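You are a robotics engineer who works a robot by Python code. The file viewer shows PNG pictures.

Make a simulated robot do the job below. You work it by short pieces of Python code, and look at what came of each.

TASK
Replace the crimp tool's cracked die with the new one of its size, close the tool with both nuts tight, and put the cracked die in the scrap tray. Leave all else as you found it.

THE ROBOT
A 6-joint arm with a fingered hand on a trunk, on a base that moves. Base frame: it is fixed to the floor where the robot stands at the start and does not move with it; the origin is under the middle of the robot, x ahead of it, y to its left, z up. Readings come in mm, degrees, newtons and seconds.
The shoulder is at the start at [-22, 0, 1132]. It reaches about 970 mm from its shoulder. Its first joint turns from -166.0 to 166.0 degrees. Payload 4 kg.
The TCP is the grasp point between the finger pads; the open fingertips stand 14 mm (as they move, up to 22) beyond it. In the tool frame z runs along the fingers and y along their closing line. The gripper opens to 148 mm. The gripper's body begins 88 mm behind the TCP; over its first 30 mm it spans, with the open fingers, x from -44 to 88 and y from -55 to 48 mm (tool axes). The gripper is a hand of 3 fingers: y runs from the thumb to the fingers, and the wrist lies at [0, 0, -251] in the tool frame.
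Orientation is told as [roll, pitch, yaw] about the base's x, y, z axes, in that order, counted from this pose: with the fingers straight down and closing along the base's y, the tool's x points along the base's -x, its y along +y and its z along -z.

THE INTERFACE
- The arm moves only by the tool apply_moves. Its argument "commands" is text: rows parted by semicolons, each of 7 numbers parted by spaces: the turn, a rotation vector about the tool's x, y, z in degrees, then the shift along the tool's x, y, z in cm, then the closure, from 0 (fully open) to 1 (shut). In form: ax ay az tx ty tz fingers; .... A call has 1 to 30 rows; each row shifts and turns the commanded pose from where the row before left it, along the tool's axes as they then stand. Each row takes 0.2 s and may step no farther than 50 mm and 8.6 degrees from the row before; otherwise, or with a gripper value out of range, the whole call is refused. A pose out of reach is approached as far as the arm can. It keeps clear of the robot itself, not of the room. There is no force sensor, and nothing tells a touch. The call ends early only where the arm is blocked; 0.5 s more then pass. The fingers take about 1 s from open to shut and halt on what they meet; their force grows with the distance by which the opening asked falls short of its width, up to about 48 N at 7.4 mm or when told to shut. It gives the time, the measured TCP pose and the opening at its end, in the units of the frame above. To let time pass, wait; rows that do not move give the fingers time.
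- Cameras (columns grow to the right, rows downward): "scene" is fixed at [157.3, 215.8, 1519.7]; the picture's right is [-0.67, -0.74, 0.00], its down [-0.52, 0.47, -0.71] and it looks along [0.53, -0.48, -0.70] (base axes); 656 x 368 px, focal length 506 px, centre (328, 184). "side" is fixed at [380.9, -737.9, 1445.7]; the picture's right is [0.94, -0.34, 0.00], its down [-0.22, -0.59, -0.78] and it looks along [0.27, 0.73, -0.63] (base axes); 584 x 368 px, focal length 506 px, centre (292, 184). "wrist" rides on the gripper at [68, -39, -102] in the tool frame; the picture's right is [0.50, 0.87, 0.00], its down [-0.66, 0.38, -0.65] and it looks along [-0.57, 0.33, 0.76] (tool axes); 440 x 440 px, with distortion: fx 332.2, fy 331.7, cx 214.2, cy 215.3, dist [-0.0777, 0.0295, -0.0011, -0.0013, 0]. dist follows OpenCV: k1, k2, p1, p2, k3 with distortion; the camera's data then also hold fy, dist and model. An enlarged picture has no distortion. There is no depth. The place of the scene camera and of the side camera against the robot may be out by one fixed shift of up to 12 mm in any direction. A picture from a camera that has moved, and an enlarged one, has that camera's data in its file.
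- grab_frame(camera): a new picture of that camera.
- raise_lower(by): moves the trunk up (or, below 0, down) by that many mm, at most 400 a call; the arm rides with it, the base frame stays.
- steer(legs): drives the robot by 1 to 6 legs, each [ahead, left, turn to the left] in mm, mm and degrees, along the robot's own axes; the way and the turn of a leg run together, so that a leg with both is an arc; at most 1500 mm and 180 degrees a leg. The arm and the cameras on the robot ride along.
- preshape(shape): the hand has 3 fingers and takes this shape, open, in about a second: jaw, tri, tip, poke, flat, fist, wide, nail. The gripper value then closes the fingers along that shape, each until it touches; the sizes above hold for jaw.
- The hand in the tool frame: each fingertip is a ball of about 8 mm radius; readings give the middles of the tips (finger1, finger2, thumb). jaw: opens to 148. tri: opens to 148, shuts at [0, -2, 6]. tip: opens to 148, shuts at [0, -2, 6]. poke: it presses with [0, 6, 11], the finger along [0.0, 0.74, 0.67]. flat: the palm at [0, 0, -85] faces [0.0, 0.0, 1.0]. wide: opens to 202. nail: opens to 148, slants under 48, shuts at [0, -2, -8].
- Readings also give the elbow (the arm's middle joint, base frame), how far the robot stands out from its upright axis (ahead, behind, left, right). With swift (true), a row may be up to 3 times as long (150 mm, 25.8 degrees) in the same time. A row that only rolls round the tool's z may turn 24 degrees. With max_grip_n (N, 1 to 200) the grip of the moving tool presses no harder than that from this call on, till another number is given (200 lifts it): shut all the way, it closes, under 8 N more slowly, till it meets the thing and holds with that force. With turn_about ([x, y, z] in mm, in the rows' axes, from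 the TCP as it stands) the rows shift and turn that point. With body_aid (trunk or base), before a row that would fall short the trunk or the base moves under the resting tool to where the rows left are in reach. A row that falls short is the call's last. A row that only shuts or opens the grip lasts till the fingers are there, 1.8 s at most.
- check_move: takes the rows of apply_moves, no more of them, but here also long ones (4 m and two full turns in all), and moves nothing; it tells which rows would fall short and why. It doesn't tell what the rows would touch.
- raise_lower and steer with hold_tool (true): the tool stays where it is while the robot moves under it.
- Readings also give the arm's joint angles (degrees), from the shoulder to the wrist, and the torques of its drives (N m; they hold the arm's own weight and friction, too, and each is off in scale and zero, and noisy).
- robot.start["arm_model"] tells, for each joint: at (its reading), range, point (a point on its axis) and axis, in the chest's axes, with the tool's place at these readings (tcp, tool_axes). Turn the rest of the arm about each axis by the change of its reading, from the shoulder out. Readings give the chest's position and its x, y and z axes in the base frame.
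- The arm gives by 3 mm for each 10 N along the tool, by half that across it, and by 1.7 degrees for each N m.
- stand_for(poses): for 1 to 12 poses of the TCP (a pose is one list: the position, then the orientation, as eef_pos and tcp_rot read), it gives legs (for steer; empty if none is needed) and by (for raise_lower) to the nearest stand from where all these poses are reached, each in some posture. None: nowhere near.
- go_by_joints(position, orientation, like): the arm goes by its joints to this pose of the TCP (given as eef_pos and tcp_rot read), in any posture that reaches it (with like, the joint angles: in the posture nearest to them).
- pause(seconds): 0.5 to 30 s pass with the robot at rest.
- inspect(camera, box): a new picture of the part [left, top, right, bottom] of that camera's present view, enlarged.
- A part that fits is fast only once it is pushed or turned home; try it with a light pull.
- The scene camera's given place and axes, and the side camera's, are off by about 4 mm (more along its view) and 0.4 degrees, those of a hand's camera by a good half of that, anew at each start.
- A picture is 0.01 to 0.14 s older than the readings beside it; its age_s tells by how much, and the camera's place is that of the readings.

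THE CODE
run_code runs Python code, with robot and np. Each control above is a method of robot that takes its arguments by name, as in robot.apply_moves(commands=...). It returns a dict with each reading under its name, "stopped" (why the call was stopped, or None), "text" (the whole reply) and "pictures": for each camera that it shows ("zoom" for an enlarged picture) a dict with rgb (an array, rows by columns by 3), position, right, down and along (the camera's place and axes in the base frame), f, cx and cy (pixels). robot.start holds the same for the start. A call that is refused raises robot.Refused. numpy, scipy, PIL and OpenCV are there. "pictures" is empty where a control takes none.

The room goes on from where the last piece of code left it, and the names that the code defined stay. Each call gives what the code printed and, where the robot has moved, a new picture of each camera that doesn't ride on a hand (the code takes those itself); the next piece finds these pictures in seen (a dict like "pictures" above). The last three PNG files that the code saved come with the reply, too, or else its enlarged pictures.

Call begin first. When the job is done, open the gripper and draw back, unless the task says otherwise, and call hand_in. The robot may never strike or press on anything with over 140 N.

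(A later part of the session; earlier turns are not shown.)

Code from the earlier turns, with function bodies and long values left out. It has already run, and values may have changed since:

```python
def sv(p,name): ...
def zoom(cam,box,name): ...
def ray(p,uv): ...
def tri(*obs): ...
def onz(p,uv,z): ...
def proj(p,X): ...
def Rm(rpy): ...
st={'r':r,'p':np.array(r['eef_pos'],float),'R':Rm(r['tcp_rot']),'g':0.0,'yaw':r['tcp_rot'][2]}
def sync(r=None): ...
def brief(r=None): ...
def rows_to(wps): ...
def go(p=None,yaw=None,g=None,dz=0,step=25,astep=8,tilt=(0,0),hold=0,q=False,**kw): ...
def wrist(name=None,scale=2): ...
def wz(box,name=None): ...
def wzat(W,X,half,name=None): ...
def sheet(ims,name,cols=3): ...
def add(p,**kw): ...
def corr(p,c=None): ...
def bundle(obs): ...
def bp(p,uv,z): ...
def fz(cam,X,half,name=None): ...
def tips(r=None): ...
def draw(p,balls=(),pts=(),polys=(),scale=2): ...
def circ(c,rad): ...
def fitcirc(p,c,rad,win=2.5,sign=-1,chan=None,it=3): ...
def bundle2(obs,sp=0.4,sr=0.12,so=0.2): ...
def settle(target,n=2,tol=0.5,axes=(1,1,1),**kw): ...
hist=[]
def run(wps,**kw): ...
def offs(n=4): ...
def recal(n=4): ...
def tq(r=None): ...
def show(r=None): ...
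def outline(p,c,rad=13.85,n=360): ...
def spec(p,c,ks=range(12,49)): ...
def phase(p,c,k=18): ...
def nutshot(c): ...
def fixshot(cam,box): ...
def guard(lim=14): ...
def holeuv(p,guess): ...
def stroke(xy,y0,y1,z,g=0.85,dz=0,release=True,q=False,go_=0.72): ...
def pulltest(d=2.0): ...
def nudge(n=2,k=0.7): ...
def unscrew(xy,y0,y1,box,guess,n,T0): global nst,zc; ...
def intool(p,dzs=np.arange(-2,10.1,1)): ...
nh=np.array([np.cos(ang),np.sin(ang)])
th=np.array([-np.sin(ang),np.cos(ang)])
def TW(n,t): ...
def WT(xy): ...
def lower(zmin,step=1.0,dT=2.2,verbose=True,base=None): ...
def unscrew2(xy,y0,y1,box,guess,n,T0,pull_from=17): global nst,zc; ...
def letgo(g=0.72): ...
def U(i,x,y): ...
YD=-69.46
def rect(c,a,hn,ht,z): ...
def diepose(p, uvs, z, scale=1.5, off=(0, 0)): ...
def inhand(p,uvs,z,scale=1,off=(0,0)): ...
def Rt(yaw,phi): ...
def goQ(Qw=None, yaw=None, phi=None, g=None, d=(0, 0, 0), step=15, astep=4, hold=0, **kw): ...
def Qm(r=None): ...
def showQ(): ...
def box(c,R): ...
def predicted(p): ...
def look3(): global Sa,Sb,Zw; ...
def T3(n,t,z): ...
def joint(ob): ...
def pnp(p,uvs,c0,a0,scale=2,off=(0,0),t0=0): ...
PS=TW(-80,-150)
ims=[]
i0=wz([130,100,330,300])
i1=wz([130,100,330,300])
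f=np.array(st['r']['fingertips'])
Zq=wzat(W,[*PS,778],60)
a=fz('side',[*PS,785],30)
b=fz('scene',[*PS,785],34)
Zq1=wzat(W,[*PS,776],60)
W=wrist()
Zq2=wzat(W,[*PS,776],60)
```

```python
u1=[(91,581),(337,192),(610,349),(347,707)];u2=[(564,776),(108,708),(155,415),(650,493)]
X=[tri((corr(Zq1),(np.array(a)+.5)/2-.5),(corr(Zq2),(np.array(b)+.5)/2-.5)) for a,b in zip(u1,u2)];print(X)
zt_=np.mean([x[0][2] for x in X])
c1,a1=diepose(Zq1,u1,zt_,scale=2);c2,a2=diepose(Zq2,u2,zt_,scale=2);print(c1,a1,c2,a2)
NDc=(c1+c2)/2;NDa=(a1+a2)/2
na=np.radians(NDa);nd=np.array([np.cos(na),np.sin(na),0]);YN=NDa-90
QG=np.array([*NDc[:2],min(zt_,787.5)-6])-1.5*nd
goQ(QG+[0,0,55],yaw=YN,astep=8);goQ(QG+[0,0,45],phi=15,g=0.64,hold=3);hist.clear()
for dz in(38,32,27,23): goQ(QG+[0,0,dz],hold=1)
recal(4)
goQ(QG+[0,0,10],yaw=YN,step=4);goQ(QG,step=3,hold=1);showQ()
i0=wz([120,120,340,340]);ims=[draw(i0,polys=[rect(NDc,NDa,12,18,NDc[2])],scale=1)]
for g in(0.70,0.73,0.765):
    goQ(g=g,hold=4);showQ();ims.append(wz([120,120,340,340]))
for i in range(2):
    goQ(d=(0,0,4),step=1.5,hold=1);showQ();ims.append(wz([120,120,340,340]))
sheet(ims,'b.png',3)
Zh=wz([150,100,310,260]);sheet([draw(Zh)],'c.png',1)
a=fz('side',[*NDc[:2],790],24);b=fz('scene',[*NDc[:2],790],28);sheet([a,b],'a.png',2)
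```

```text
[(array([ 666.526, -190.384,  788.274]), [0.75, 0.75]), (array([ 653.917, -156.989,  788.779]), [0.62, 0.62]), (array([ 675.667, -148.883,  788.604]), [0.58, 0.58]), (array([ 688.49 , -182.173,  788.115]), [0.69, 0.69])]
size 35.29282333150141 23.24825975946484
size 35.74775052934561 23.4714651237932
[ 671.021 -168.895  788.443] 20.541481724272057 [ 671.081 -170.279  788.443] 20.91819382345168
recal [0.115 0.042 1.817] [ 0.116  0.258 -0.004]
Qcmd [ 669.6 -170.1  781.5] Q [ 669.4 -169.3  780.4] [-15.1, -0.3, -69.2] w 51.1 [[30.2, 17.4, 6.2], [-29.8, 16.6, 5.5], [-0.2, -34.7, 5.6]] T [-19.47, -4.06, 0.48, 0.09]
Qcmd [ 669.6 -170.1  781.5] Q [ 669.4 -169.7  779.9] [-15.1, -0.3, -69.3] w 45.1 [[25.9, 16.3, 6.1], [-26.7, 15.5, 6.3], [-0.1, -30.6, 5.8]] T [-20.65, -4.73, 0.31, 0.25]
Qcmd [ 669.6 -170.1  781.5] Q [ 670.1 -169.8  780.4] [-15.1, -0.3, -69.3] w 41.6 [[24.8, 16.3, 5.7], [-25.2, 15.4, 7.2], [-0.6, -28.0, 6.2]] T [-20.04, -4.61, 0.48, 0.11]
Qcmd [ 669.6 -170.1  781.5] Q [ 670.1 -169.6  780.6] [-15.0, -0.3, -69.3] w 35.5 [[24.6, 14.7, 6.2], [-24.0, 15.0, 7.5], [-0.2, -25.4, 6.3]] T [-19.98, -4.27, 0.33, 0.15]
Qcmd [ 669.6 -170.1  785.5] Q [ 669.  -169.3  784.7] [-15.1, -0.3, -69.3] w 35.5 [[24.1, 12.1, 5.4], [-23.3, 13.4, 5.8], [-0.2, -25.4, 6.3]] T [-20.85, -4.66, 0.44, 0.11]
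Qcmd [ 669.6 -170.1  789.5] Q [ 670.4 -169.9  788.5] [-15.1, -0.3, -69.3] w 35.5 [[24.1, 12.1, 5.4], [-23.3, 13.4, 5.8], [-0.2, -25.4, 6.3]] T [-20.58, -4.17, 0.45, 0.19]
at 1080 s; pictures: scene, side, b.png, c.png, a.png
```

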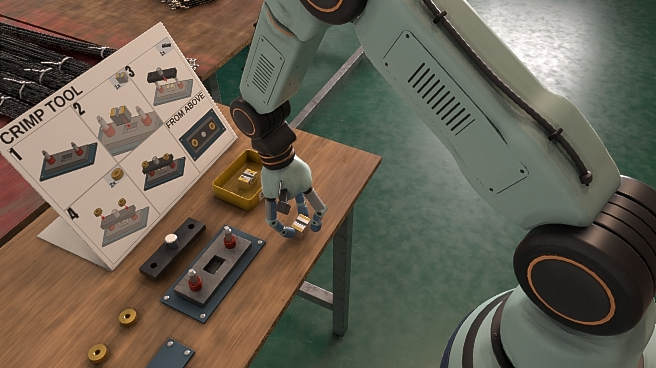

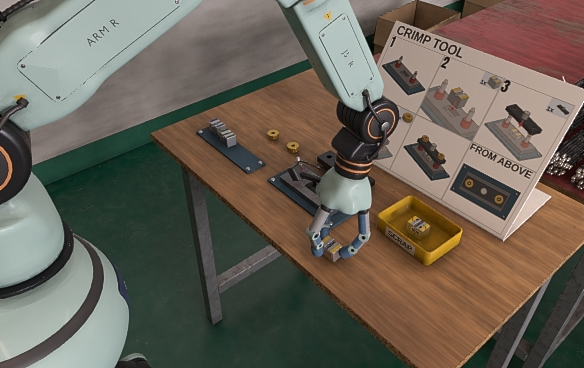

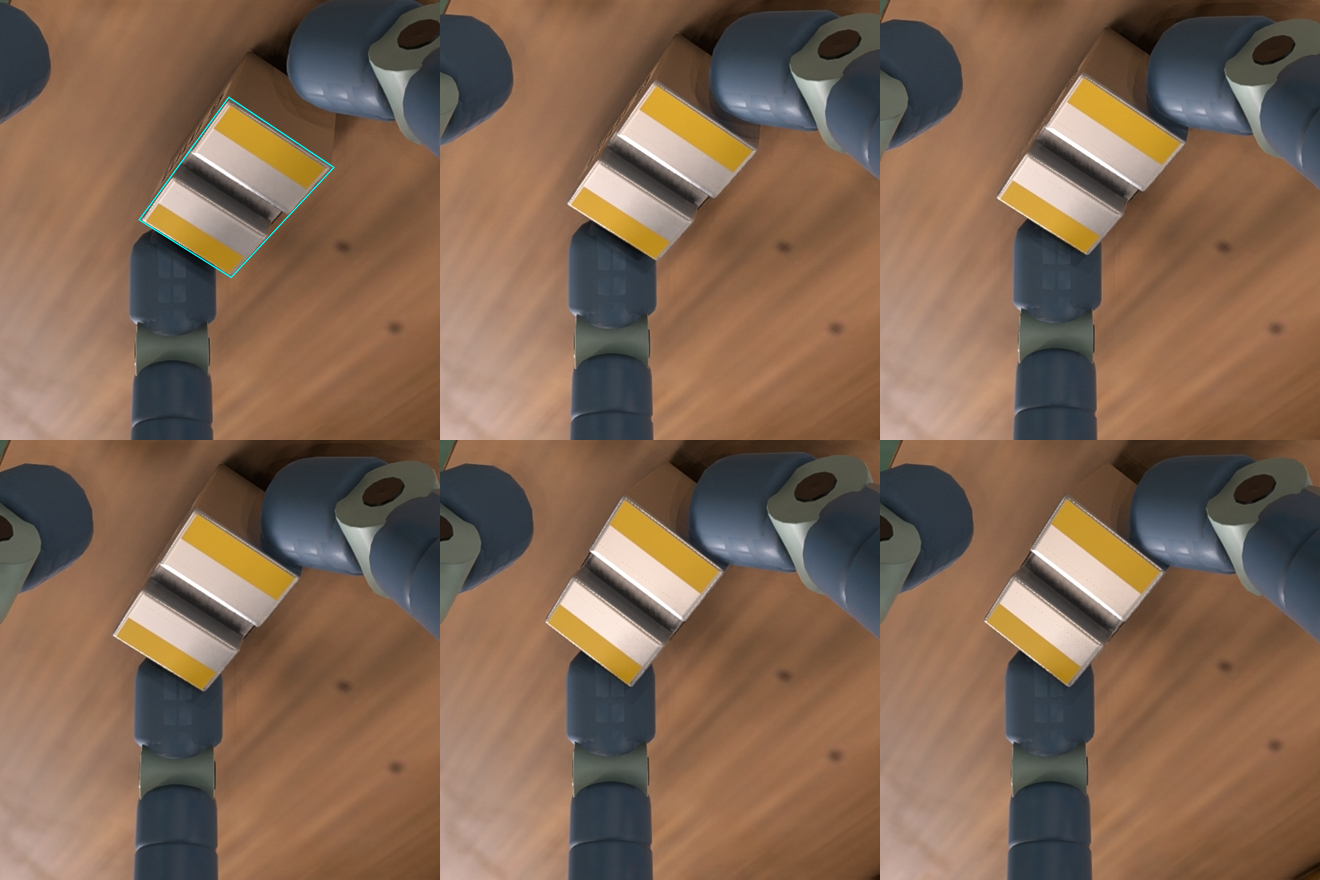

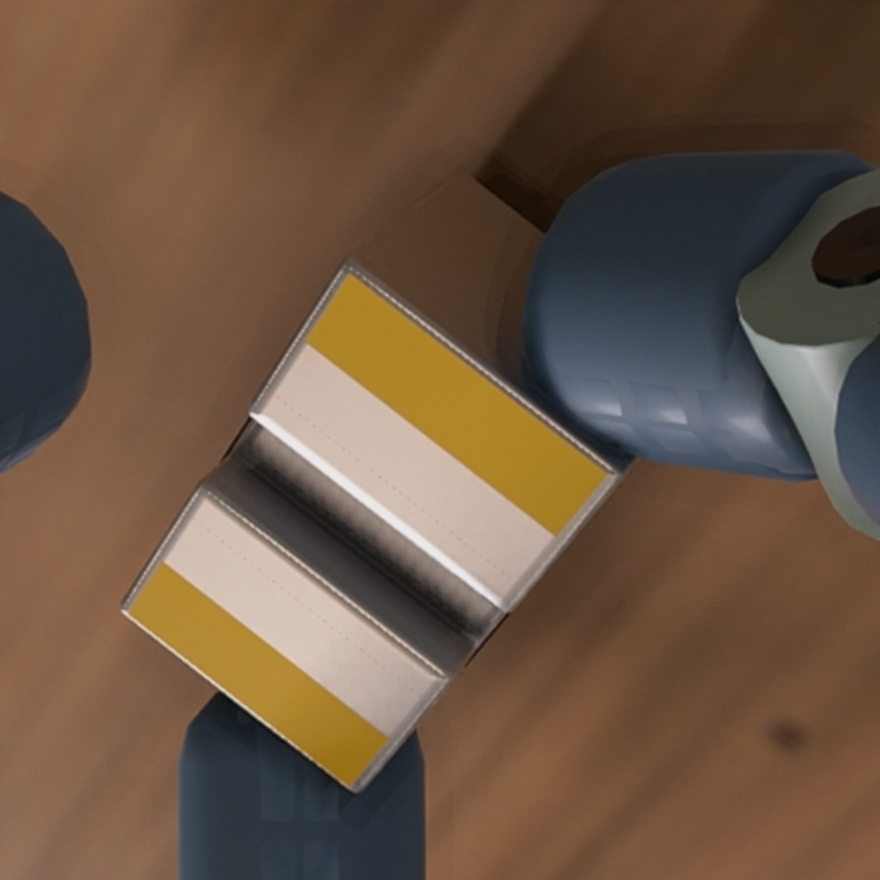

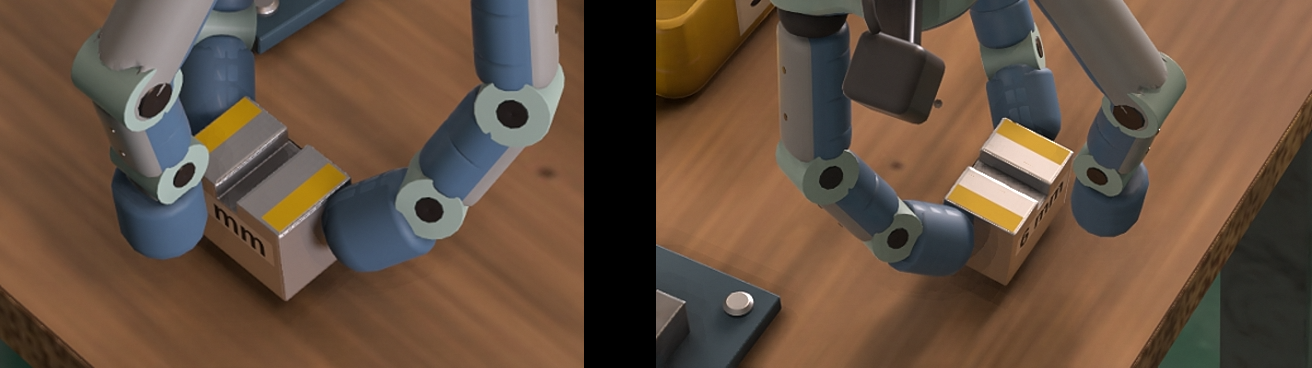

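```python
goQ(d=(0,0,12),step=3);goQ(phi=25.5,yaw=YD+0.1,astep=2)
goQ([*PS,850],step=3);goQ(T3(-55,0,850),step=4);goQ(T3(8.4,0,850),step=4,hold=1);hist.clear()
for z in(846,843,840,837): goQ(T3(8.4,0,z),step=3,hold=1)
recal(4)
goQ(T3(8.4,0,822),yaw=YD+0.1,step=3,hold=1);showQ()
goQ(T3(8.4,0,802),step=2,hold=2);showQ()
look3()
```

```text
recal [ 1.442 -0.268  0.22 ] [ 0.293 -0.21   0.159]
Qcmd [707.9   2.9 822. ] Q [708.4   1.1 822.1] [-25.8, -0.1, -69.2] w 34.7 [[23.4, 13.1, 6.7], [-23.4, 13.8, 6.2], [-0.2, -25.4, 6.3]] T [-24.03, -5.73, 0.65, 0.07]
Qcmd [707.9   2.9 802. ] Q [708.2   2.1 800.3] [-25.8, -0.1, -69.2] w 34.9 [[21.9, 12.6, 5.8], [-23.4, 13.8, 6.2], [-0.2, -25.4, 6.3]] T [-25.4, -6.1, 0.53, 0.1]
at 1106 s; pictures: scene, side, a.png, b.png, c.png
```

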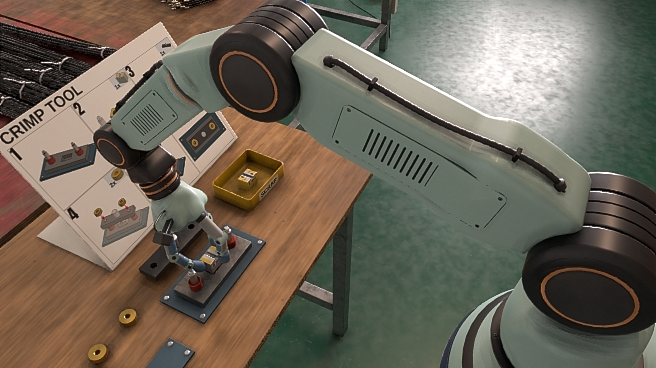

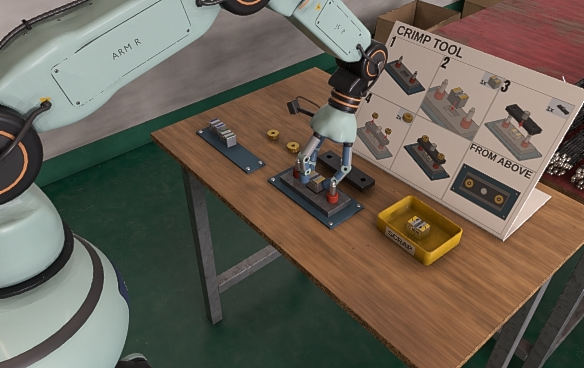

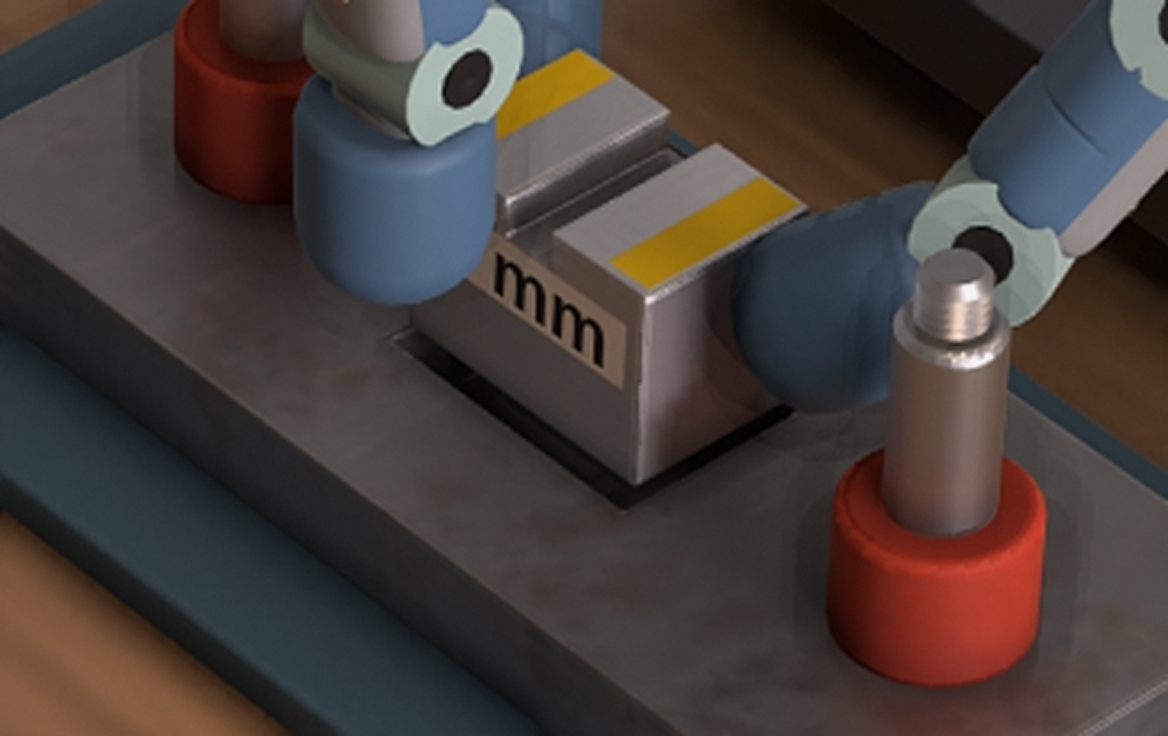

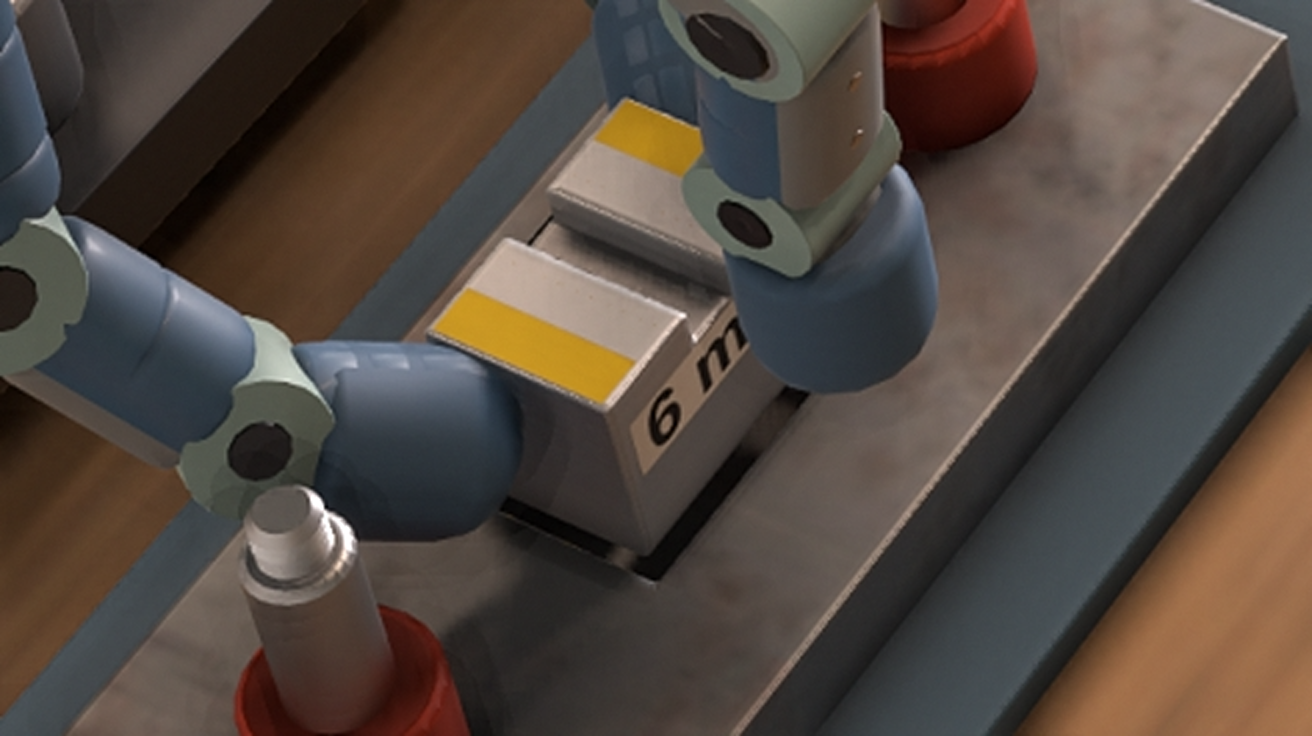

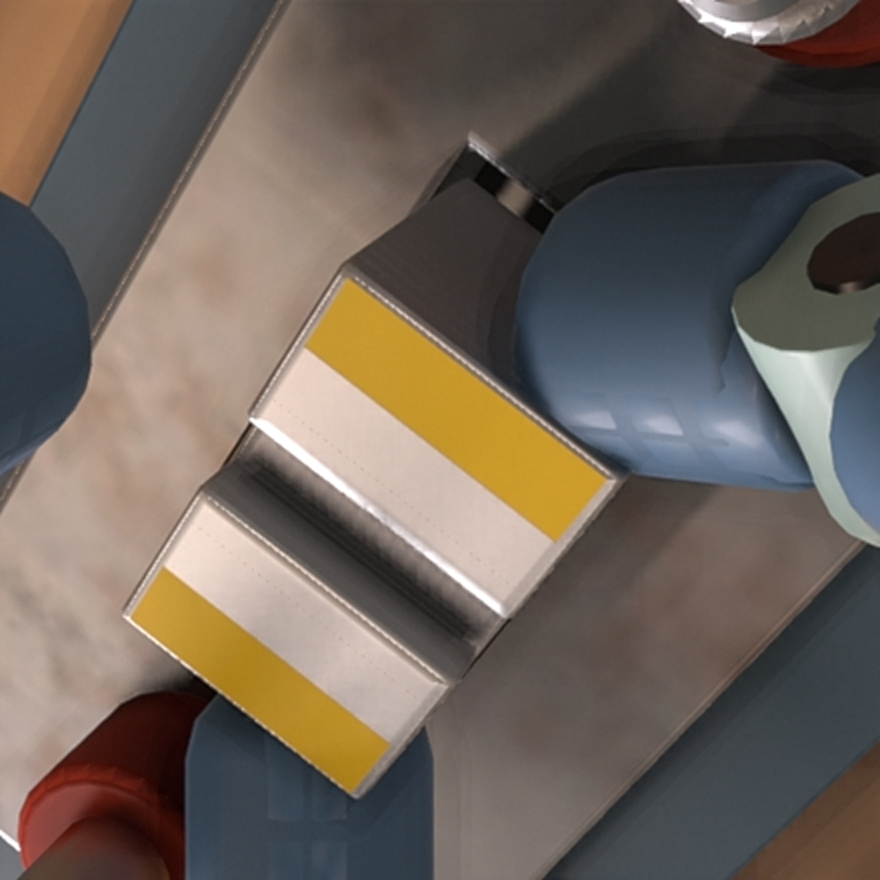

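```python
x=joint([(Sa,{'pb':(391,343),'pa':(624,516),'sR':(955,267),'a':(646,297),'d':(808,207),'c':(578,49),'A':(640,486)}),
 (Sb,{'pb':(655,586),'sL':(281,510),'c':(427,334),'b':(605,409),'d':(627,96),'B':(645,554)}),
 (Zw,{'pb':(469,134),'a':(122,614),'b':(346,262),'c':(626,475),'d':(357,799),'B':(467,178)})])
bn=x[0]-np.radians(x[4])*27.7;bt=x[1]+np.radians(x[3])*27.7;print(bn,bt)
d=(0.3-bn)*nh+(0.0-bt)*th*0.7;print(d)
goQ(d=(*d,0),hold=1);ims=[]
for i in range(9):
    goQ(d=(0,0,-1),hold=1);showQ();ims.append(wz([150,100,310,260]))
    if tq()[1]>-22.0: break
look3();sheet(ims[-8:],'c.png',4)
```

```text
top n,t,z [  0.828  -0.537 811.53 ] tilt n,t [-0.29   0.278] yaw err 0.5634062806222228 bottom [ 0.695 -0.679] 783.8306072088646 pocket [ 13.289  18.882 829.856] rms 0.25573045737447603 shifts [  6.588  12.956  -4.437  11.256  -3.202 -13.178  -0.128   0.31   -1.651]
0.6935506903457145 -0.6775446216911565
[-0.535  0.306]
Qcmd [707.3   3.3 801. ] Q [708.1   2.  800. ] [-25.8, -0.1, -69.2] w 34.9 [[21.9, 12.6, 5.8], [-23.4, 13.8, 6.2], [-0.2, -25.4, 6.3]] T [-24.88, -5.71, 0.69, 0.05]
Qcmd [707.3   3.3 800. ] Q [708.1   2.  799.5] [-25.8, -0.1, -69.2] w 34.9 [[21.9, 12.6, 5.8], [-23.4, 13.8, 6.2], [-0.2, -25.4, 6.3]] T [-24.46, -5.86, 0.62, 0.17]
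Qcmd [707.3   3.3 799. ] Q [705.4   2.7 797.4] [-25.8, -0.1, -69.2] w 34.9 [[21.9, 12.6, 5.8], [-23.4, 13.8, 6.2], [-0.2, -25.4, 6.3]] T [-25.4, -5.4, 0.78, 0.17]
Qcmd [707.3   3.3 798. ] Q [705.4   2.6 796.9] [-25.8, -0.1, -69.2] w 34.8 [[21.9, 12.6, 5.8], [-23.4, 13.8, 6.2], [-0.2, -25.4, 6.3]] T [-24.73, -5.68, 0.69, 0.19]
Qcmd [707.3   3.3 797. ] Q [707.1   1.7 797.2] [-25.8, -0.1, -69.2] w 35.0 [[21.9, 12.6, 5.8], [-23.4, 13.8, 6.2], [-0.2, -25.4, 6.3]] T [-23.44, -5.63, 0.64, 0.16]
Qcmd [707.3   3.3 796. ] Q [708.2   1.5 796.1] [-25.7, -0.1, -69.2] w 35.0 [[21.9, 12.6, 5.8], [-23.4, 13.8, 6.2], [-0.2, -25.4, 6.3]] T [-22.76, -4.15, 0.82, 0.14]
Qcmd [707.3   3.3 795. ] Q [708.1   3.5 793.7] [-25.8, -0.1, -69.1] w 35.0 [[21.9, 12.6, 5.8], [-23.4, 13.8, 6.2], [-0.2, -25.4, 6.3]] T [-24.34, -5.52, 0.63, 0.14]
Qcmd [707.3   3.3 794. ] Q [707.3   3.1 793.3] [-25.8, -0.1, -69.1] w 35.0 [[21.9, 12.6, 5.8], [-23.4, 13.8, 6.2], [-0.2, -25.4, 6.3]] T [-24.1, -5.54, 0.78, 0.13]
Qcmd [707.3   3.3 793. ] Q [707.6   2.8 791.9] [-25.8, -0.1, -69.1] w 35.0 [[21.9, 12.6, 5.8], [-23.4, 13.8, 6.2], [-0.2, -25.4, 6.3]] T [-24.2, -5.88, 0.68, 0.13]
at 1112 s; pictures: scene, side, a.png, b.png, c.png
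```

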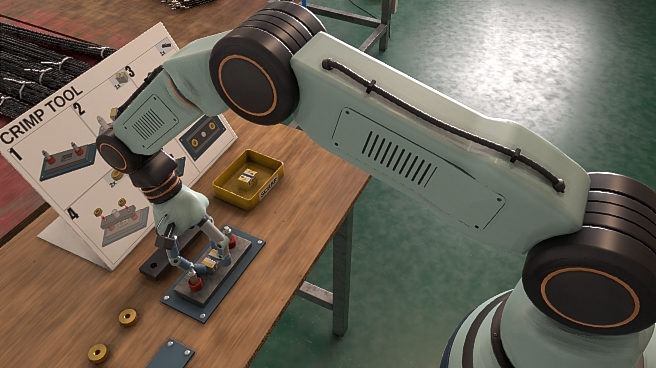

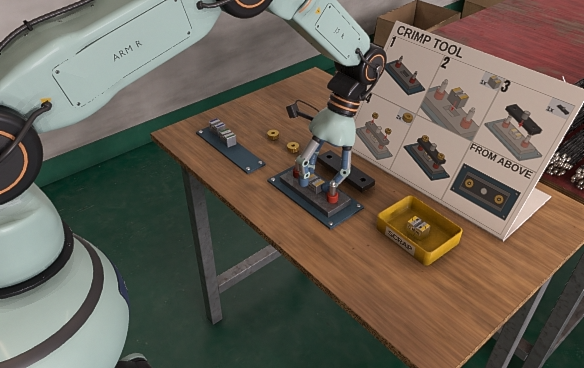

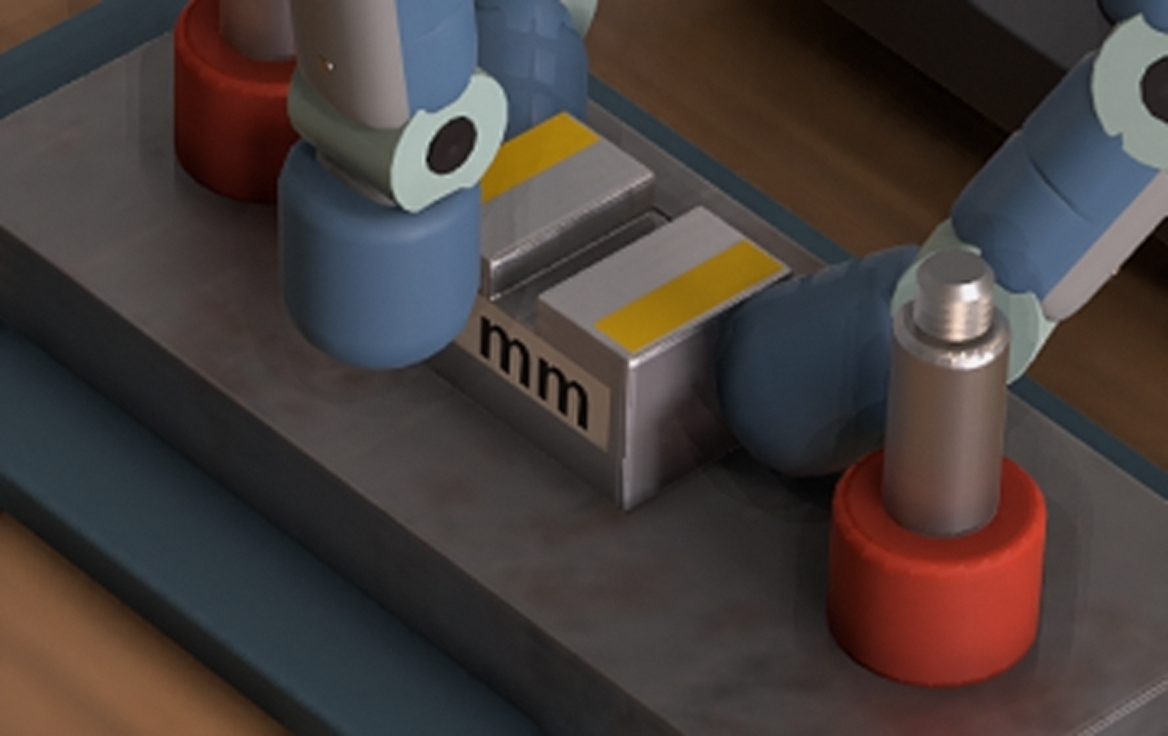

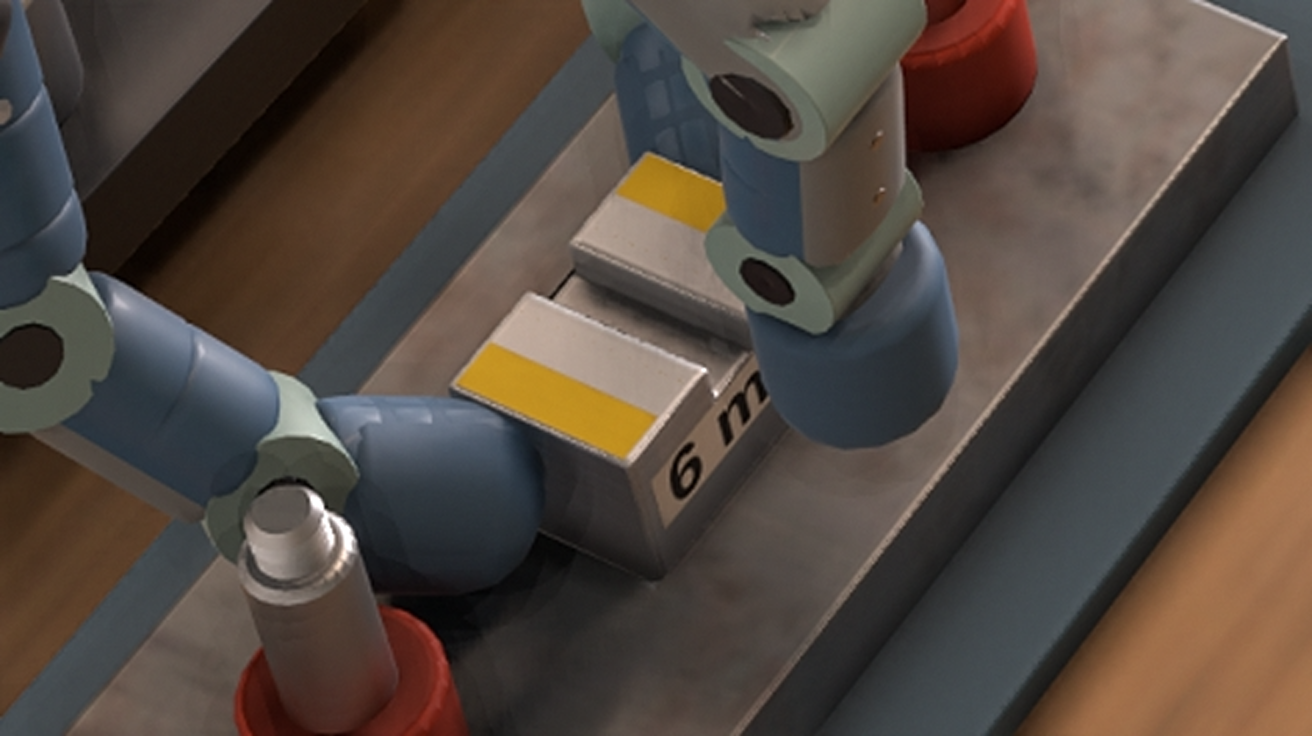

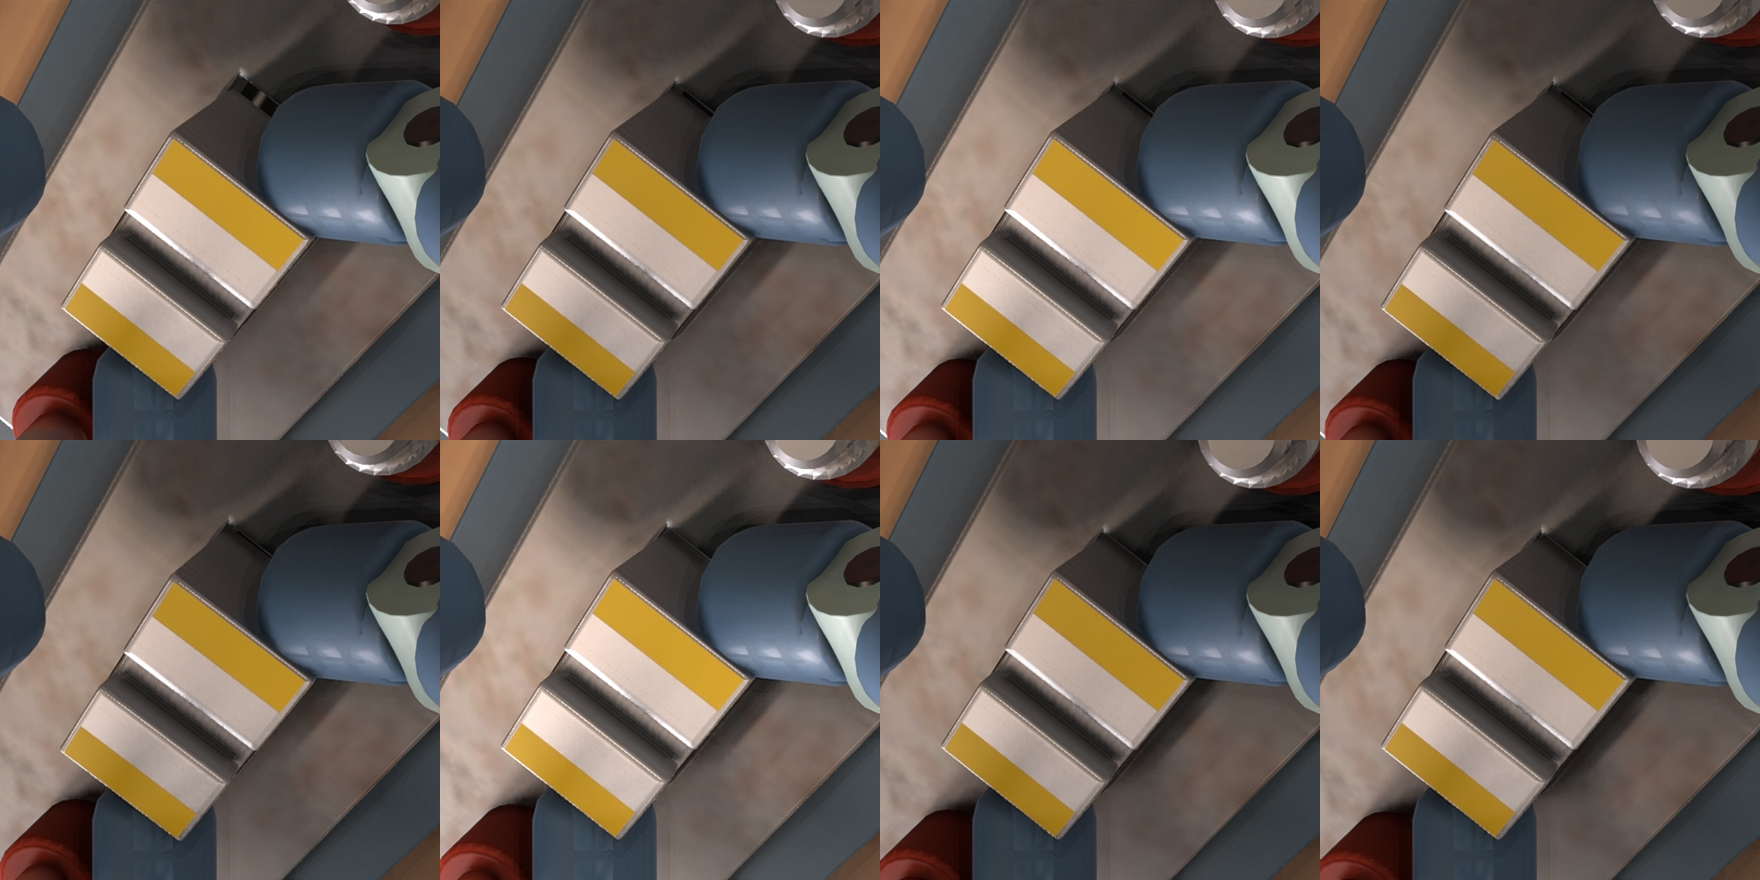

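```python
ims=[]
goQ(g=0.72,d=(*(-0.7*nh),0.5),hold=4);showQ();ims.append(wz([150,100,310,260]))
goQ(g=0.67,d=(*(-0.7*nh),1.0),hold=4);showQ();ims.append(wz([150,100,310,260]))
look3();sheet(ims,'c.png',2)
```

```text
Qcmd [706.7   3.  793.5] Q [707.3   2.6 792.3] [-25.8, -0.1, -69.1] w 40.8 [[23.0, 13.9, 5.9], [-23.0, 14.4, 5.9], [-0.5, -29.5, 6.0]] T [-25.13, -6.16, 0.48, 0.11]
Qcmd [706.    2.8 794.5] Q [706.2   2.5 792.7] [-25.9, -0.1, -69.1] w 47.1 [[23.3, 16.2, 3.6], [-22.8, 15.6, 5.7], [0.1, -32.9, 5.6]] T [-25.28, -6.67, 0.1, 0.13]
at 1115 s; pictures: scene, side, a.png, b.png, c.png
```

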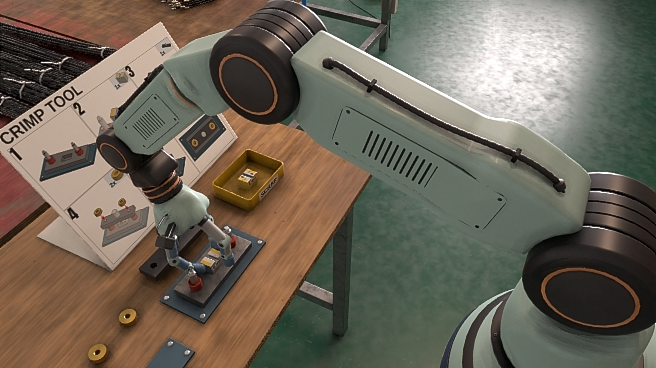

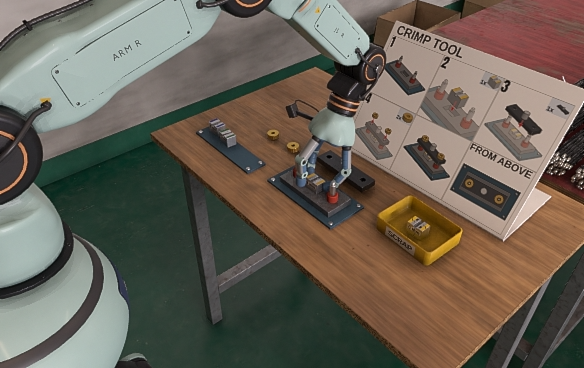

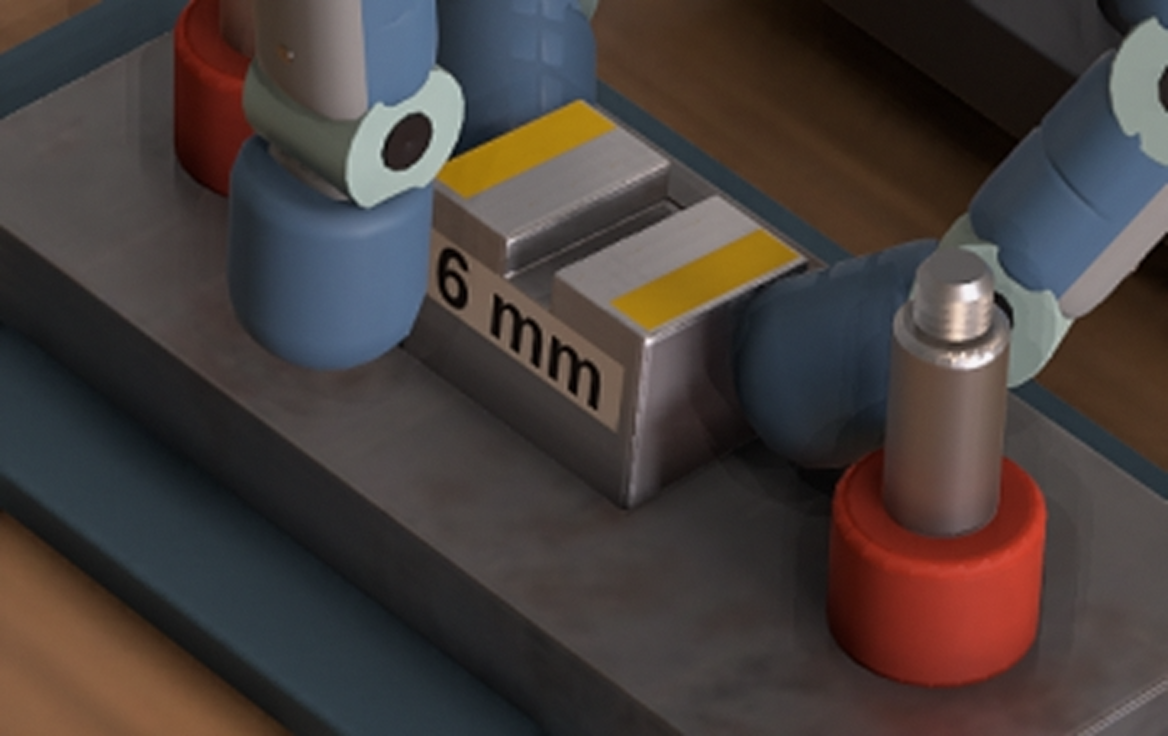

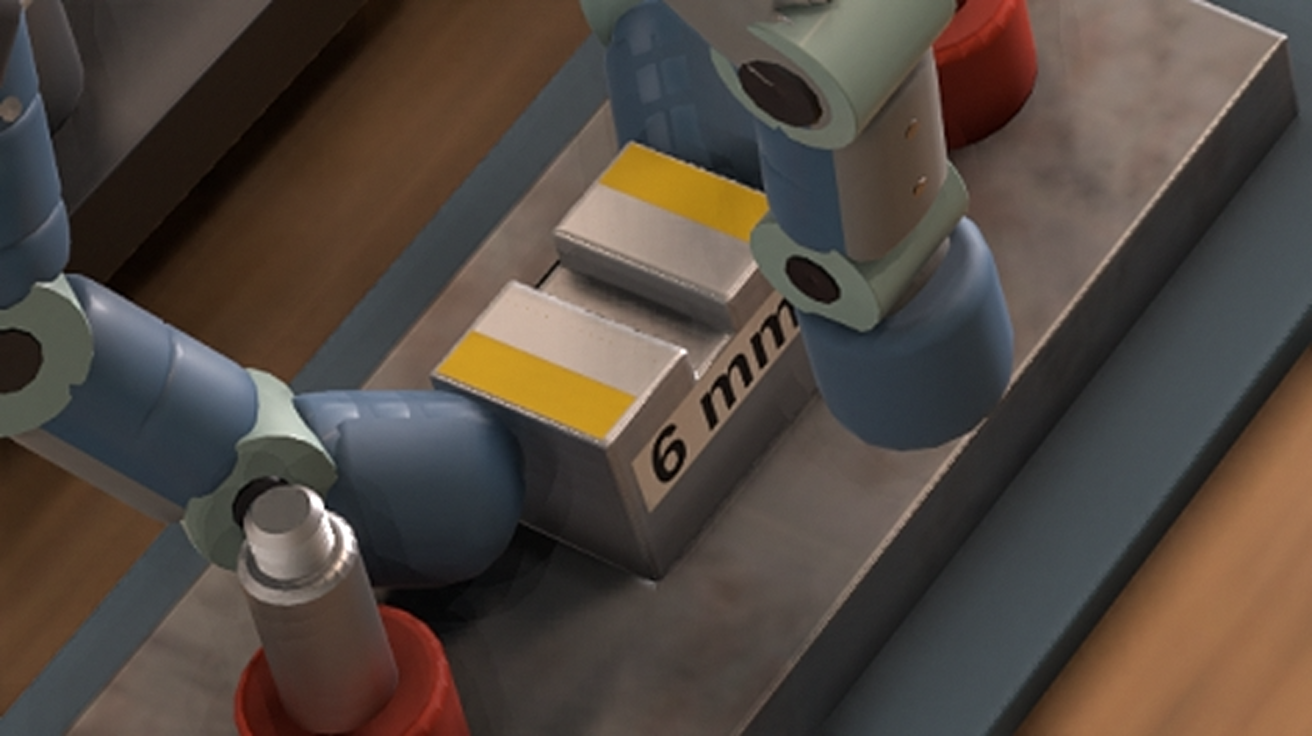

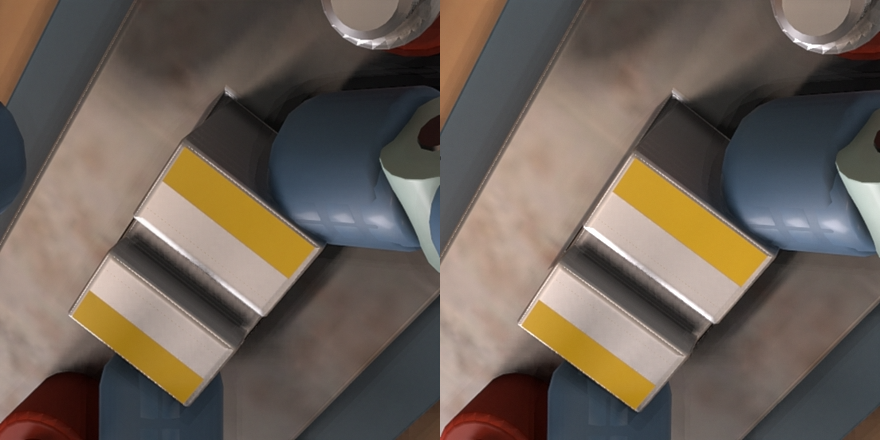

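```python
ims=[];sd=[]
def rec(): 
    showQ();ims.append(wz([150,100,310,260]));sd.append(fz('side',[700,0,792],19))
goQ(d=(*(-1.5*nh),-2.0),step=1,hold=2);rec()
for g in(0.645,0.62,0.59):
    goQ(g=g,d=(*(-0.9*nh),0.3),hold=4);rec()
    f=np.array(st['r']['fingertips'])
    if min(abs(f[0,0]),abs(f[1,0]))>27: break
sheet(ims,'c.png',2);sheet(sd,'a.png',2)
```

```text
Qcmd [704.6   2.2 792.5] Q [705.5   1.9 791.9] [-25.8, -0.1, -69.2] w 46.7 [[23.8, 16.0, 4.3], [-24.3, 15.9, 5.1], [0.1, -32.9, 5.6]] T [-24.3, -5.8, 0.59, 0.11]
Qcmd [703.8   1.9 792.8] Q [703.4   1.1 793.5] [-25.8, -0.1, -69.1] w 51.8 [[29.1, 17.4, 5.3], [-28.9, 17.8, 6.5], [-0.7, -34.7, 6.4]] T [-23.11, -5.51, 0.51, 0.16]
at 1118 s; pictures: scene, side, c.png, a.png
```

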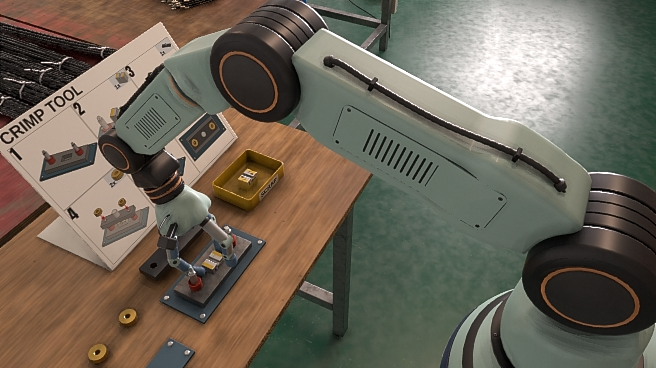

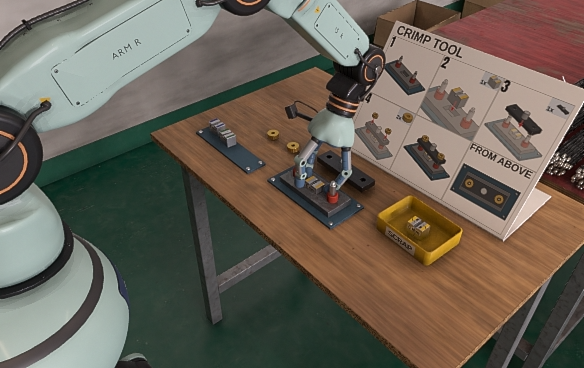

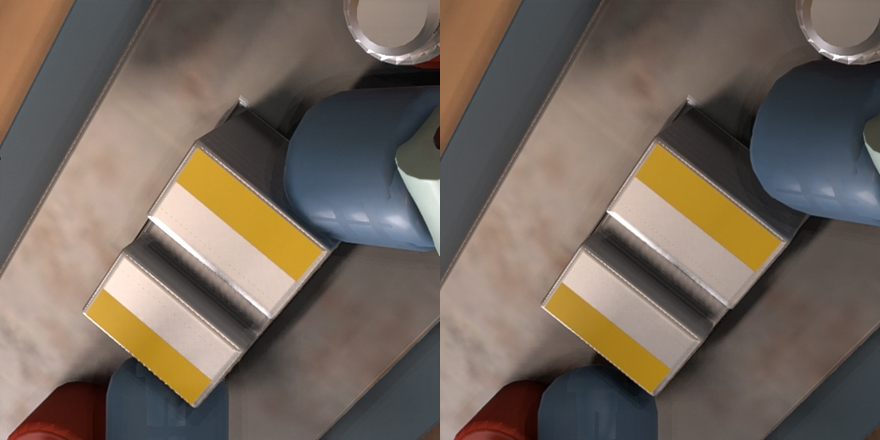

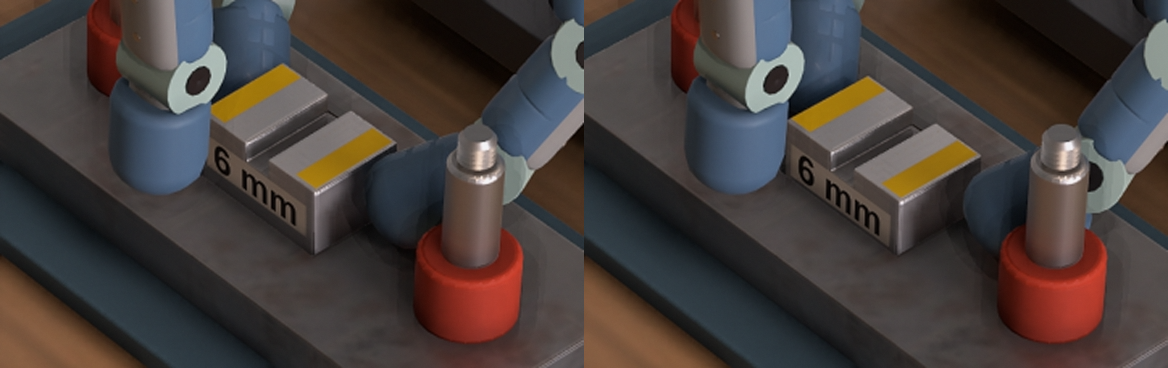

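```python
goQ(d=(*(2*nh),6),step=1.5,hold=1);showQ()
f=np.array(st['r']['fingertips']);assert min(abs(f[0,0]),abs(f[1,0]))>27
goQ(d=(0,0,14),step=2.5);goQ(d=(0,0,48),step=6);goQ(phi=0,astep=4,d=(0,0,10))
go([700,0,872],yaw=YD,g=0.3,hold=3,q=True)
s0=fixshot('side',[285,165,345,203]);c0=fixshot('scene',[183,242,243,276])
go(g=0.97,hold=6,q=True,max_grip_n=10);go([700,0,840],step=8,hold=1,q=True);go([700,0,816],step=4,hold=1,q=True);nudge(2,1);go([700,0,815],q=True)
print(lower(803,dT=5.0))
a=fz('side',[700,0,805],28,'a.png')
go(dz=10,step=3,q=True);go([700,0,872],step=10,q=True);go(g=0.3,hold=4,q=True,max_grip_n=200)
s1=fixshot('side',[285,165,345,203]);c1=fixshot('scene',[183,242,243,276])
sheet([s0,s1,c0,c1],'b.png',2)
W=wrist();Zn=wzat(W,[700,0,795],55);sheet([draw(Zn,polys=[rect([700,0],20.54,12,18,797)])],'c.png',1)
```

```text
Qcmd [705.6   2.6 798.8] Q [705.5   3.2 799.8] [-25.8, -0.1, -69.2] w 51.8 [[29.1, 17.4, 5.3], [-28.9, 17.8, 6.5], [-0.7, -34.7, 6.4]] T [-22.77, -5.4, 0.55, 0.16]
814.0 [700.1, -0.0, 814.2] -20.59 -4.89 [5.4, 6.0, 5.6]
813.0 [701.6, -1.1, 812.0] -20.25 -4.77 [5.4, 6.0, 5.6]
812.0 [699.1, -1.1, 812.0] -20.46 -4.73 [5.4, 6.0, 5.6]
811.0 [700.2, -1.8, 810.1] -20.65 -4.48 [5.4, 6.0, 5.6]
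810.0 [701.1, -0.6, 808.4] -19.9 -4.79 [5.4, 6.0, 5.6]
809.0 [701.2, -0.6, 808.3] -19.6 -4.22 [5.4, 6.1, 5.6]
808.0 [700.8, -0.6, 807.9] -17.93 -4.22 [5.8, 6.2, 5.9]
807.0 [701.0, -0.6, 808.0] -17.43 -3.57 [5.8, 6.2, 5.9]
806.0 [700.9, -0.7, 808.0] -16.69 -3.21 [5.6, 5.8, 5.9]
805.0 [700.8, -0.8, 808.0] -15.16 -3.34 [5.6, 5.8, 5.9]
True
at 1143 s; pictures: scene, side, a.png, b.png, c.png
```

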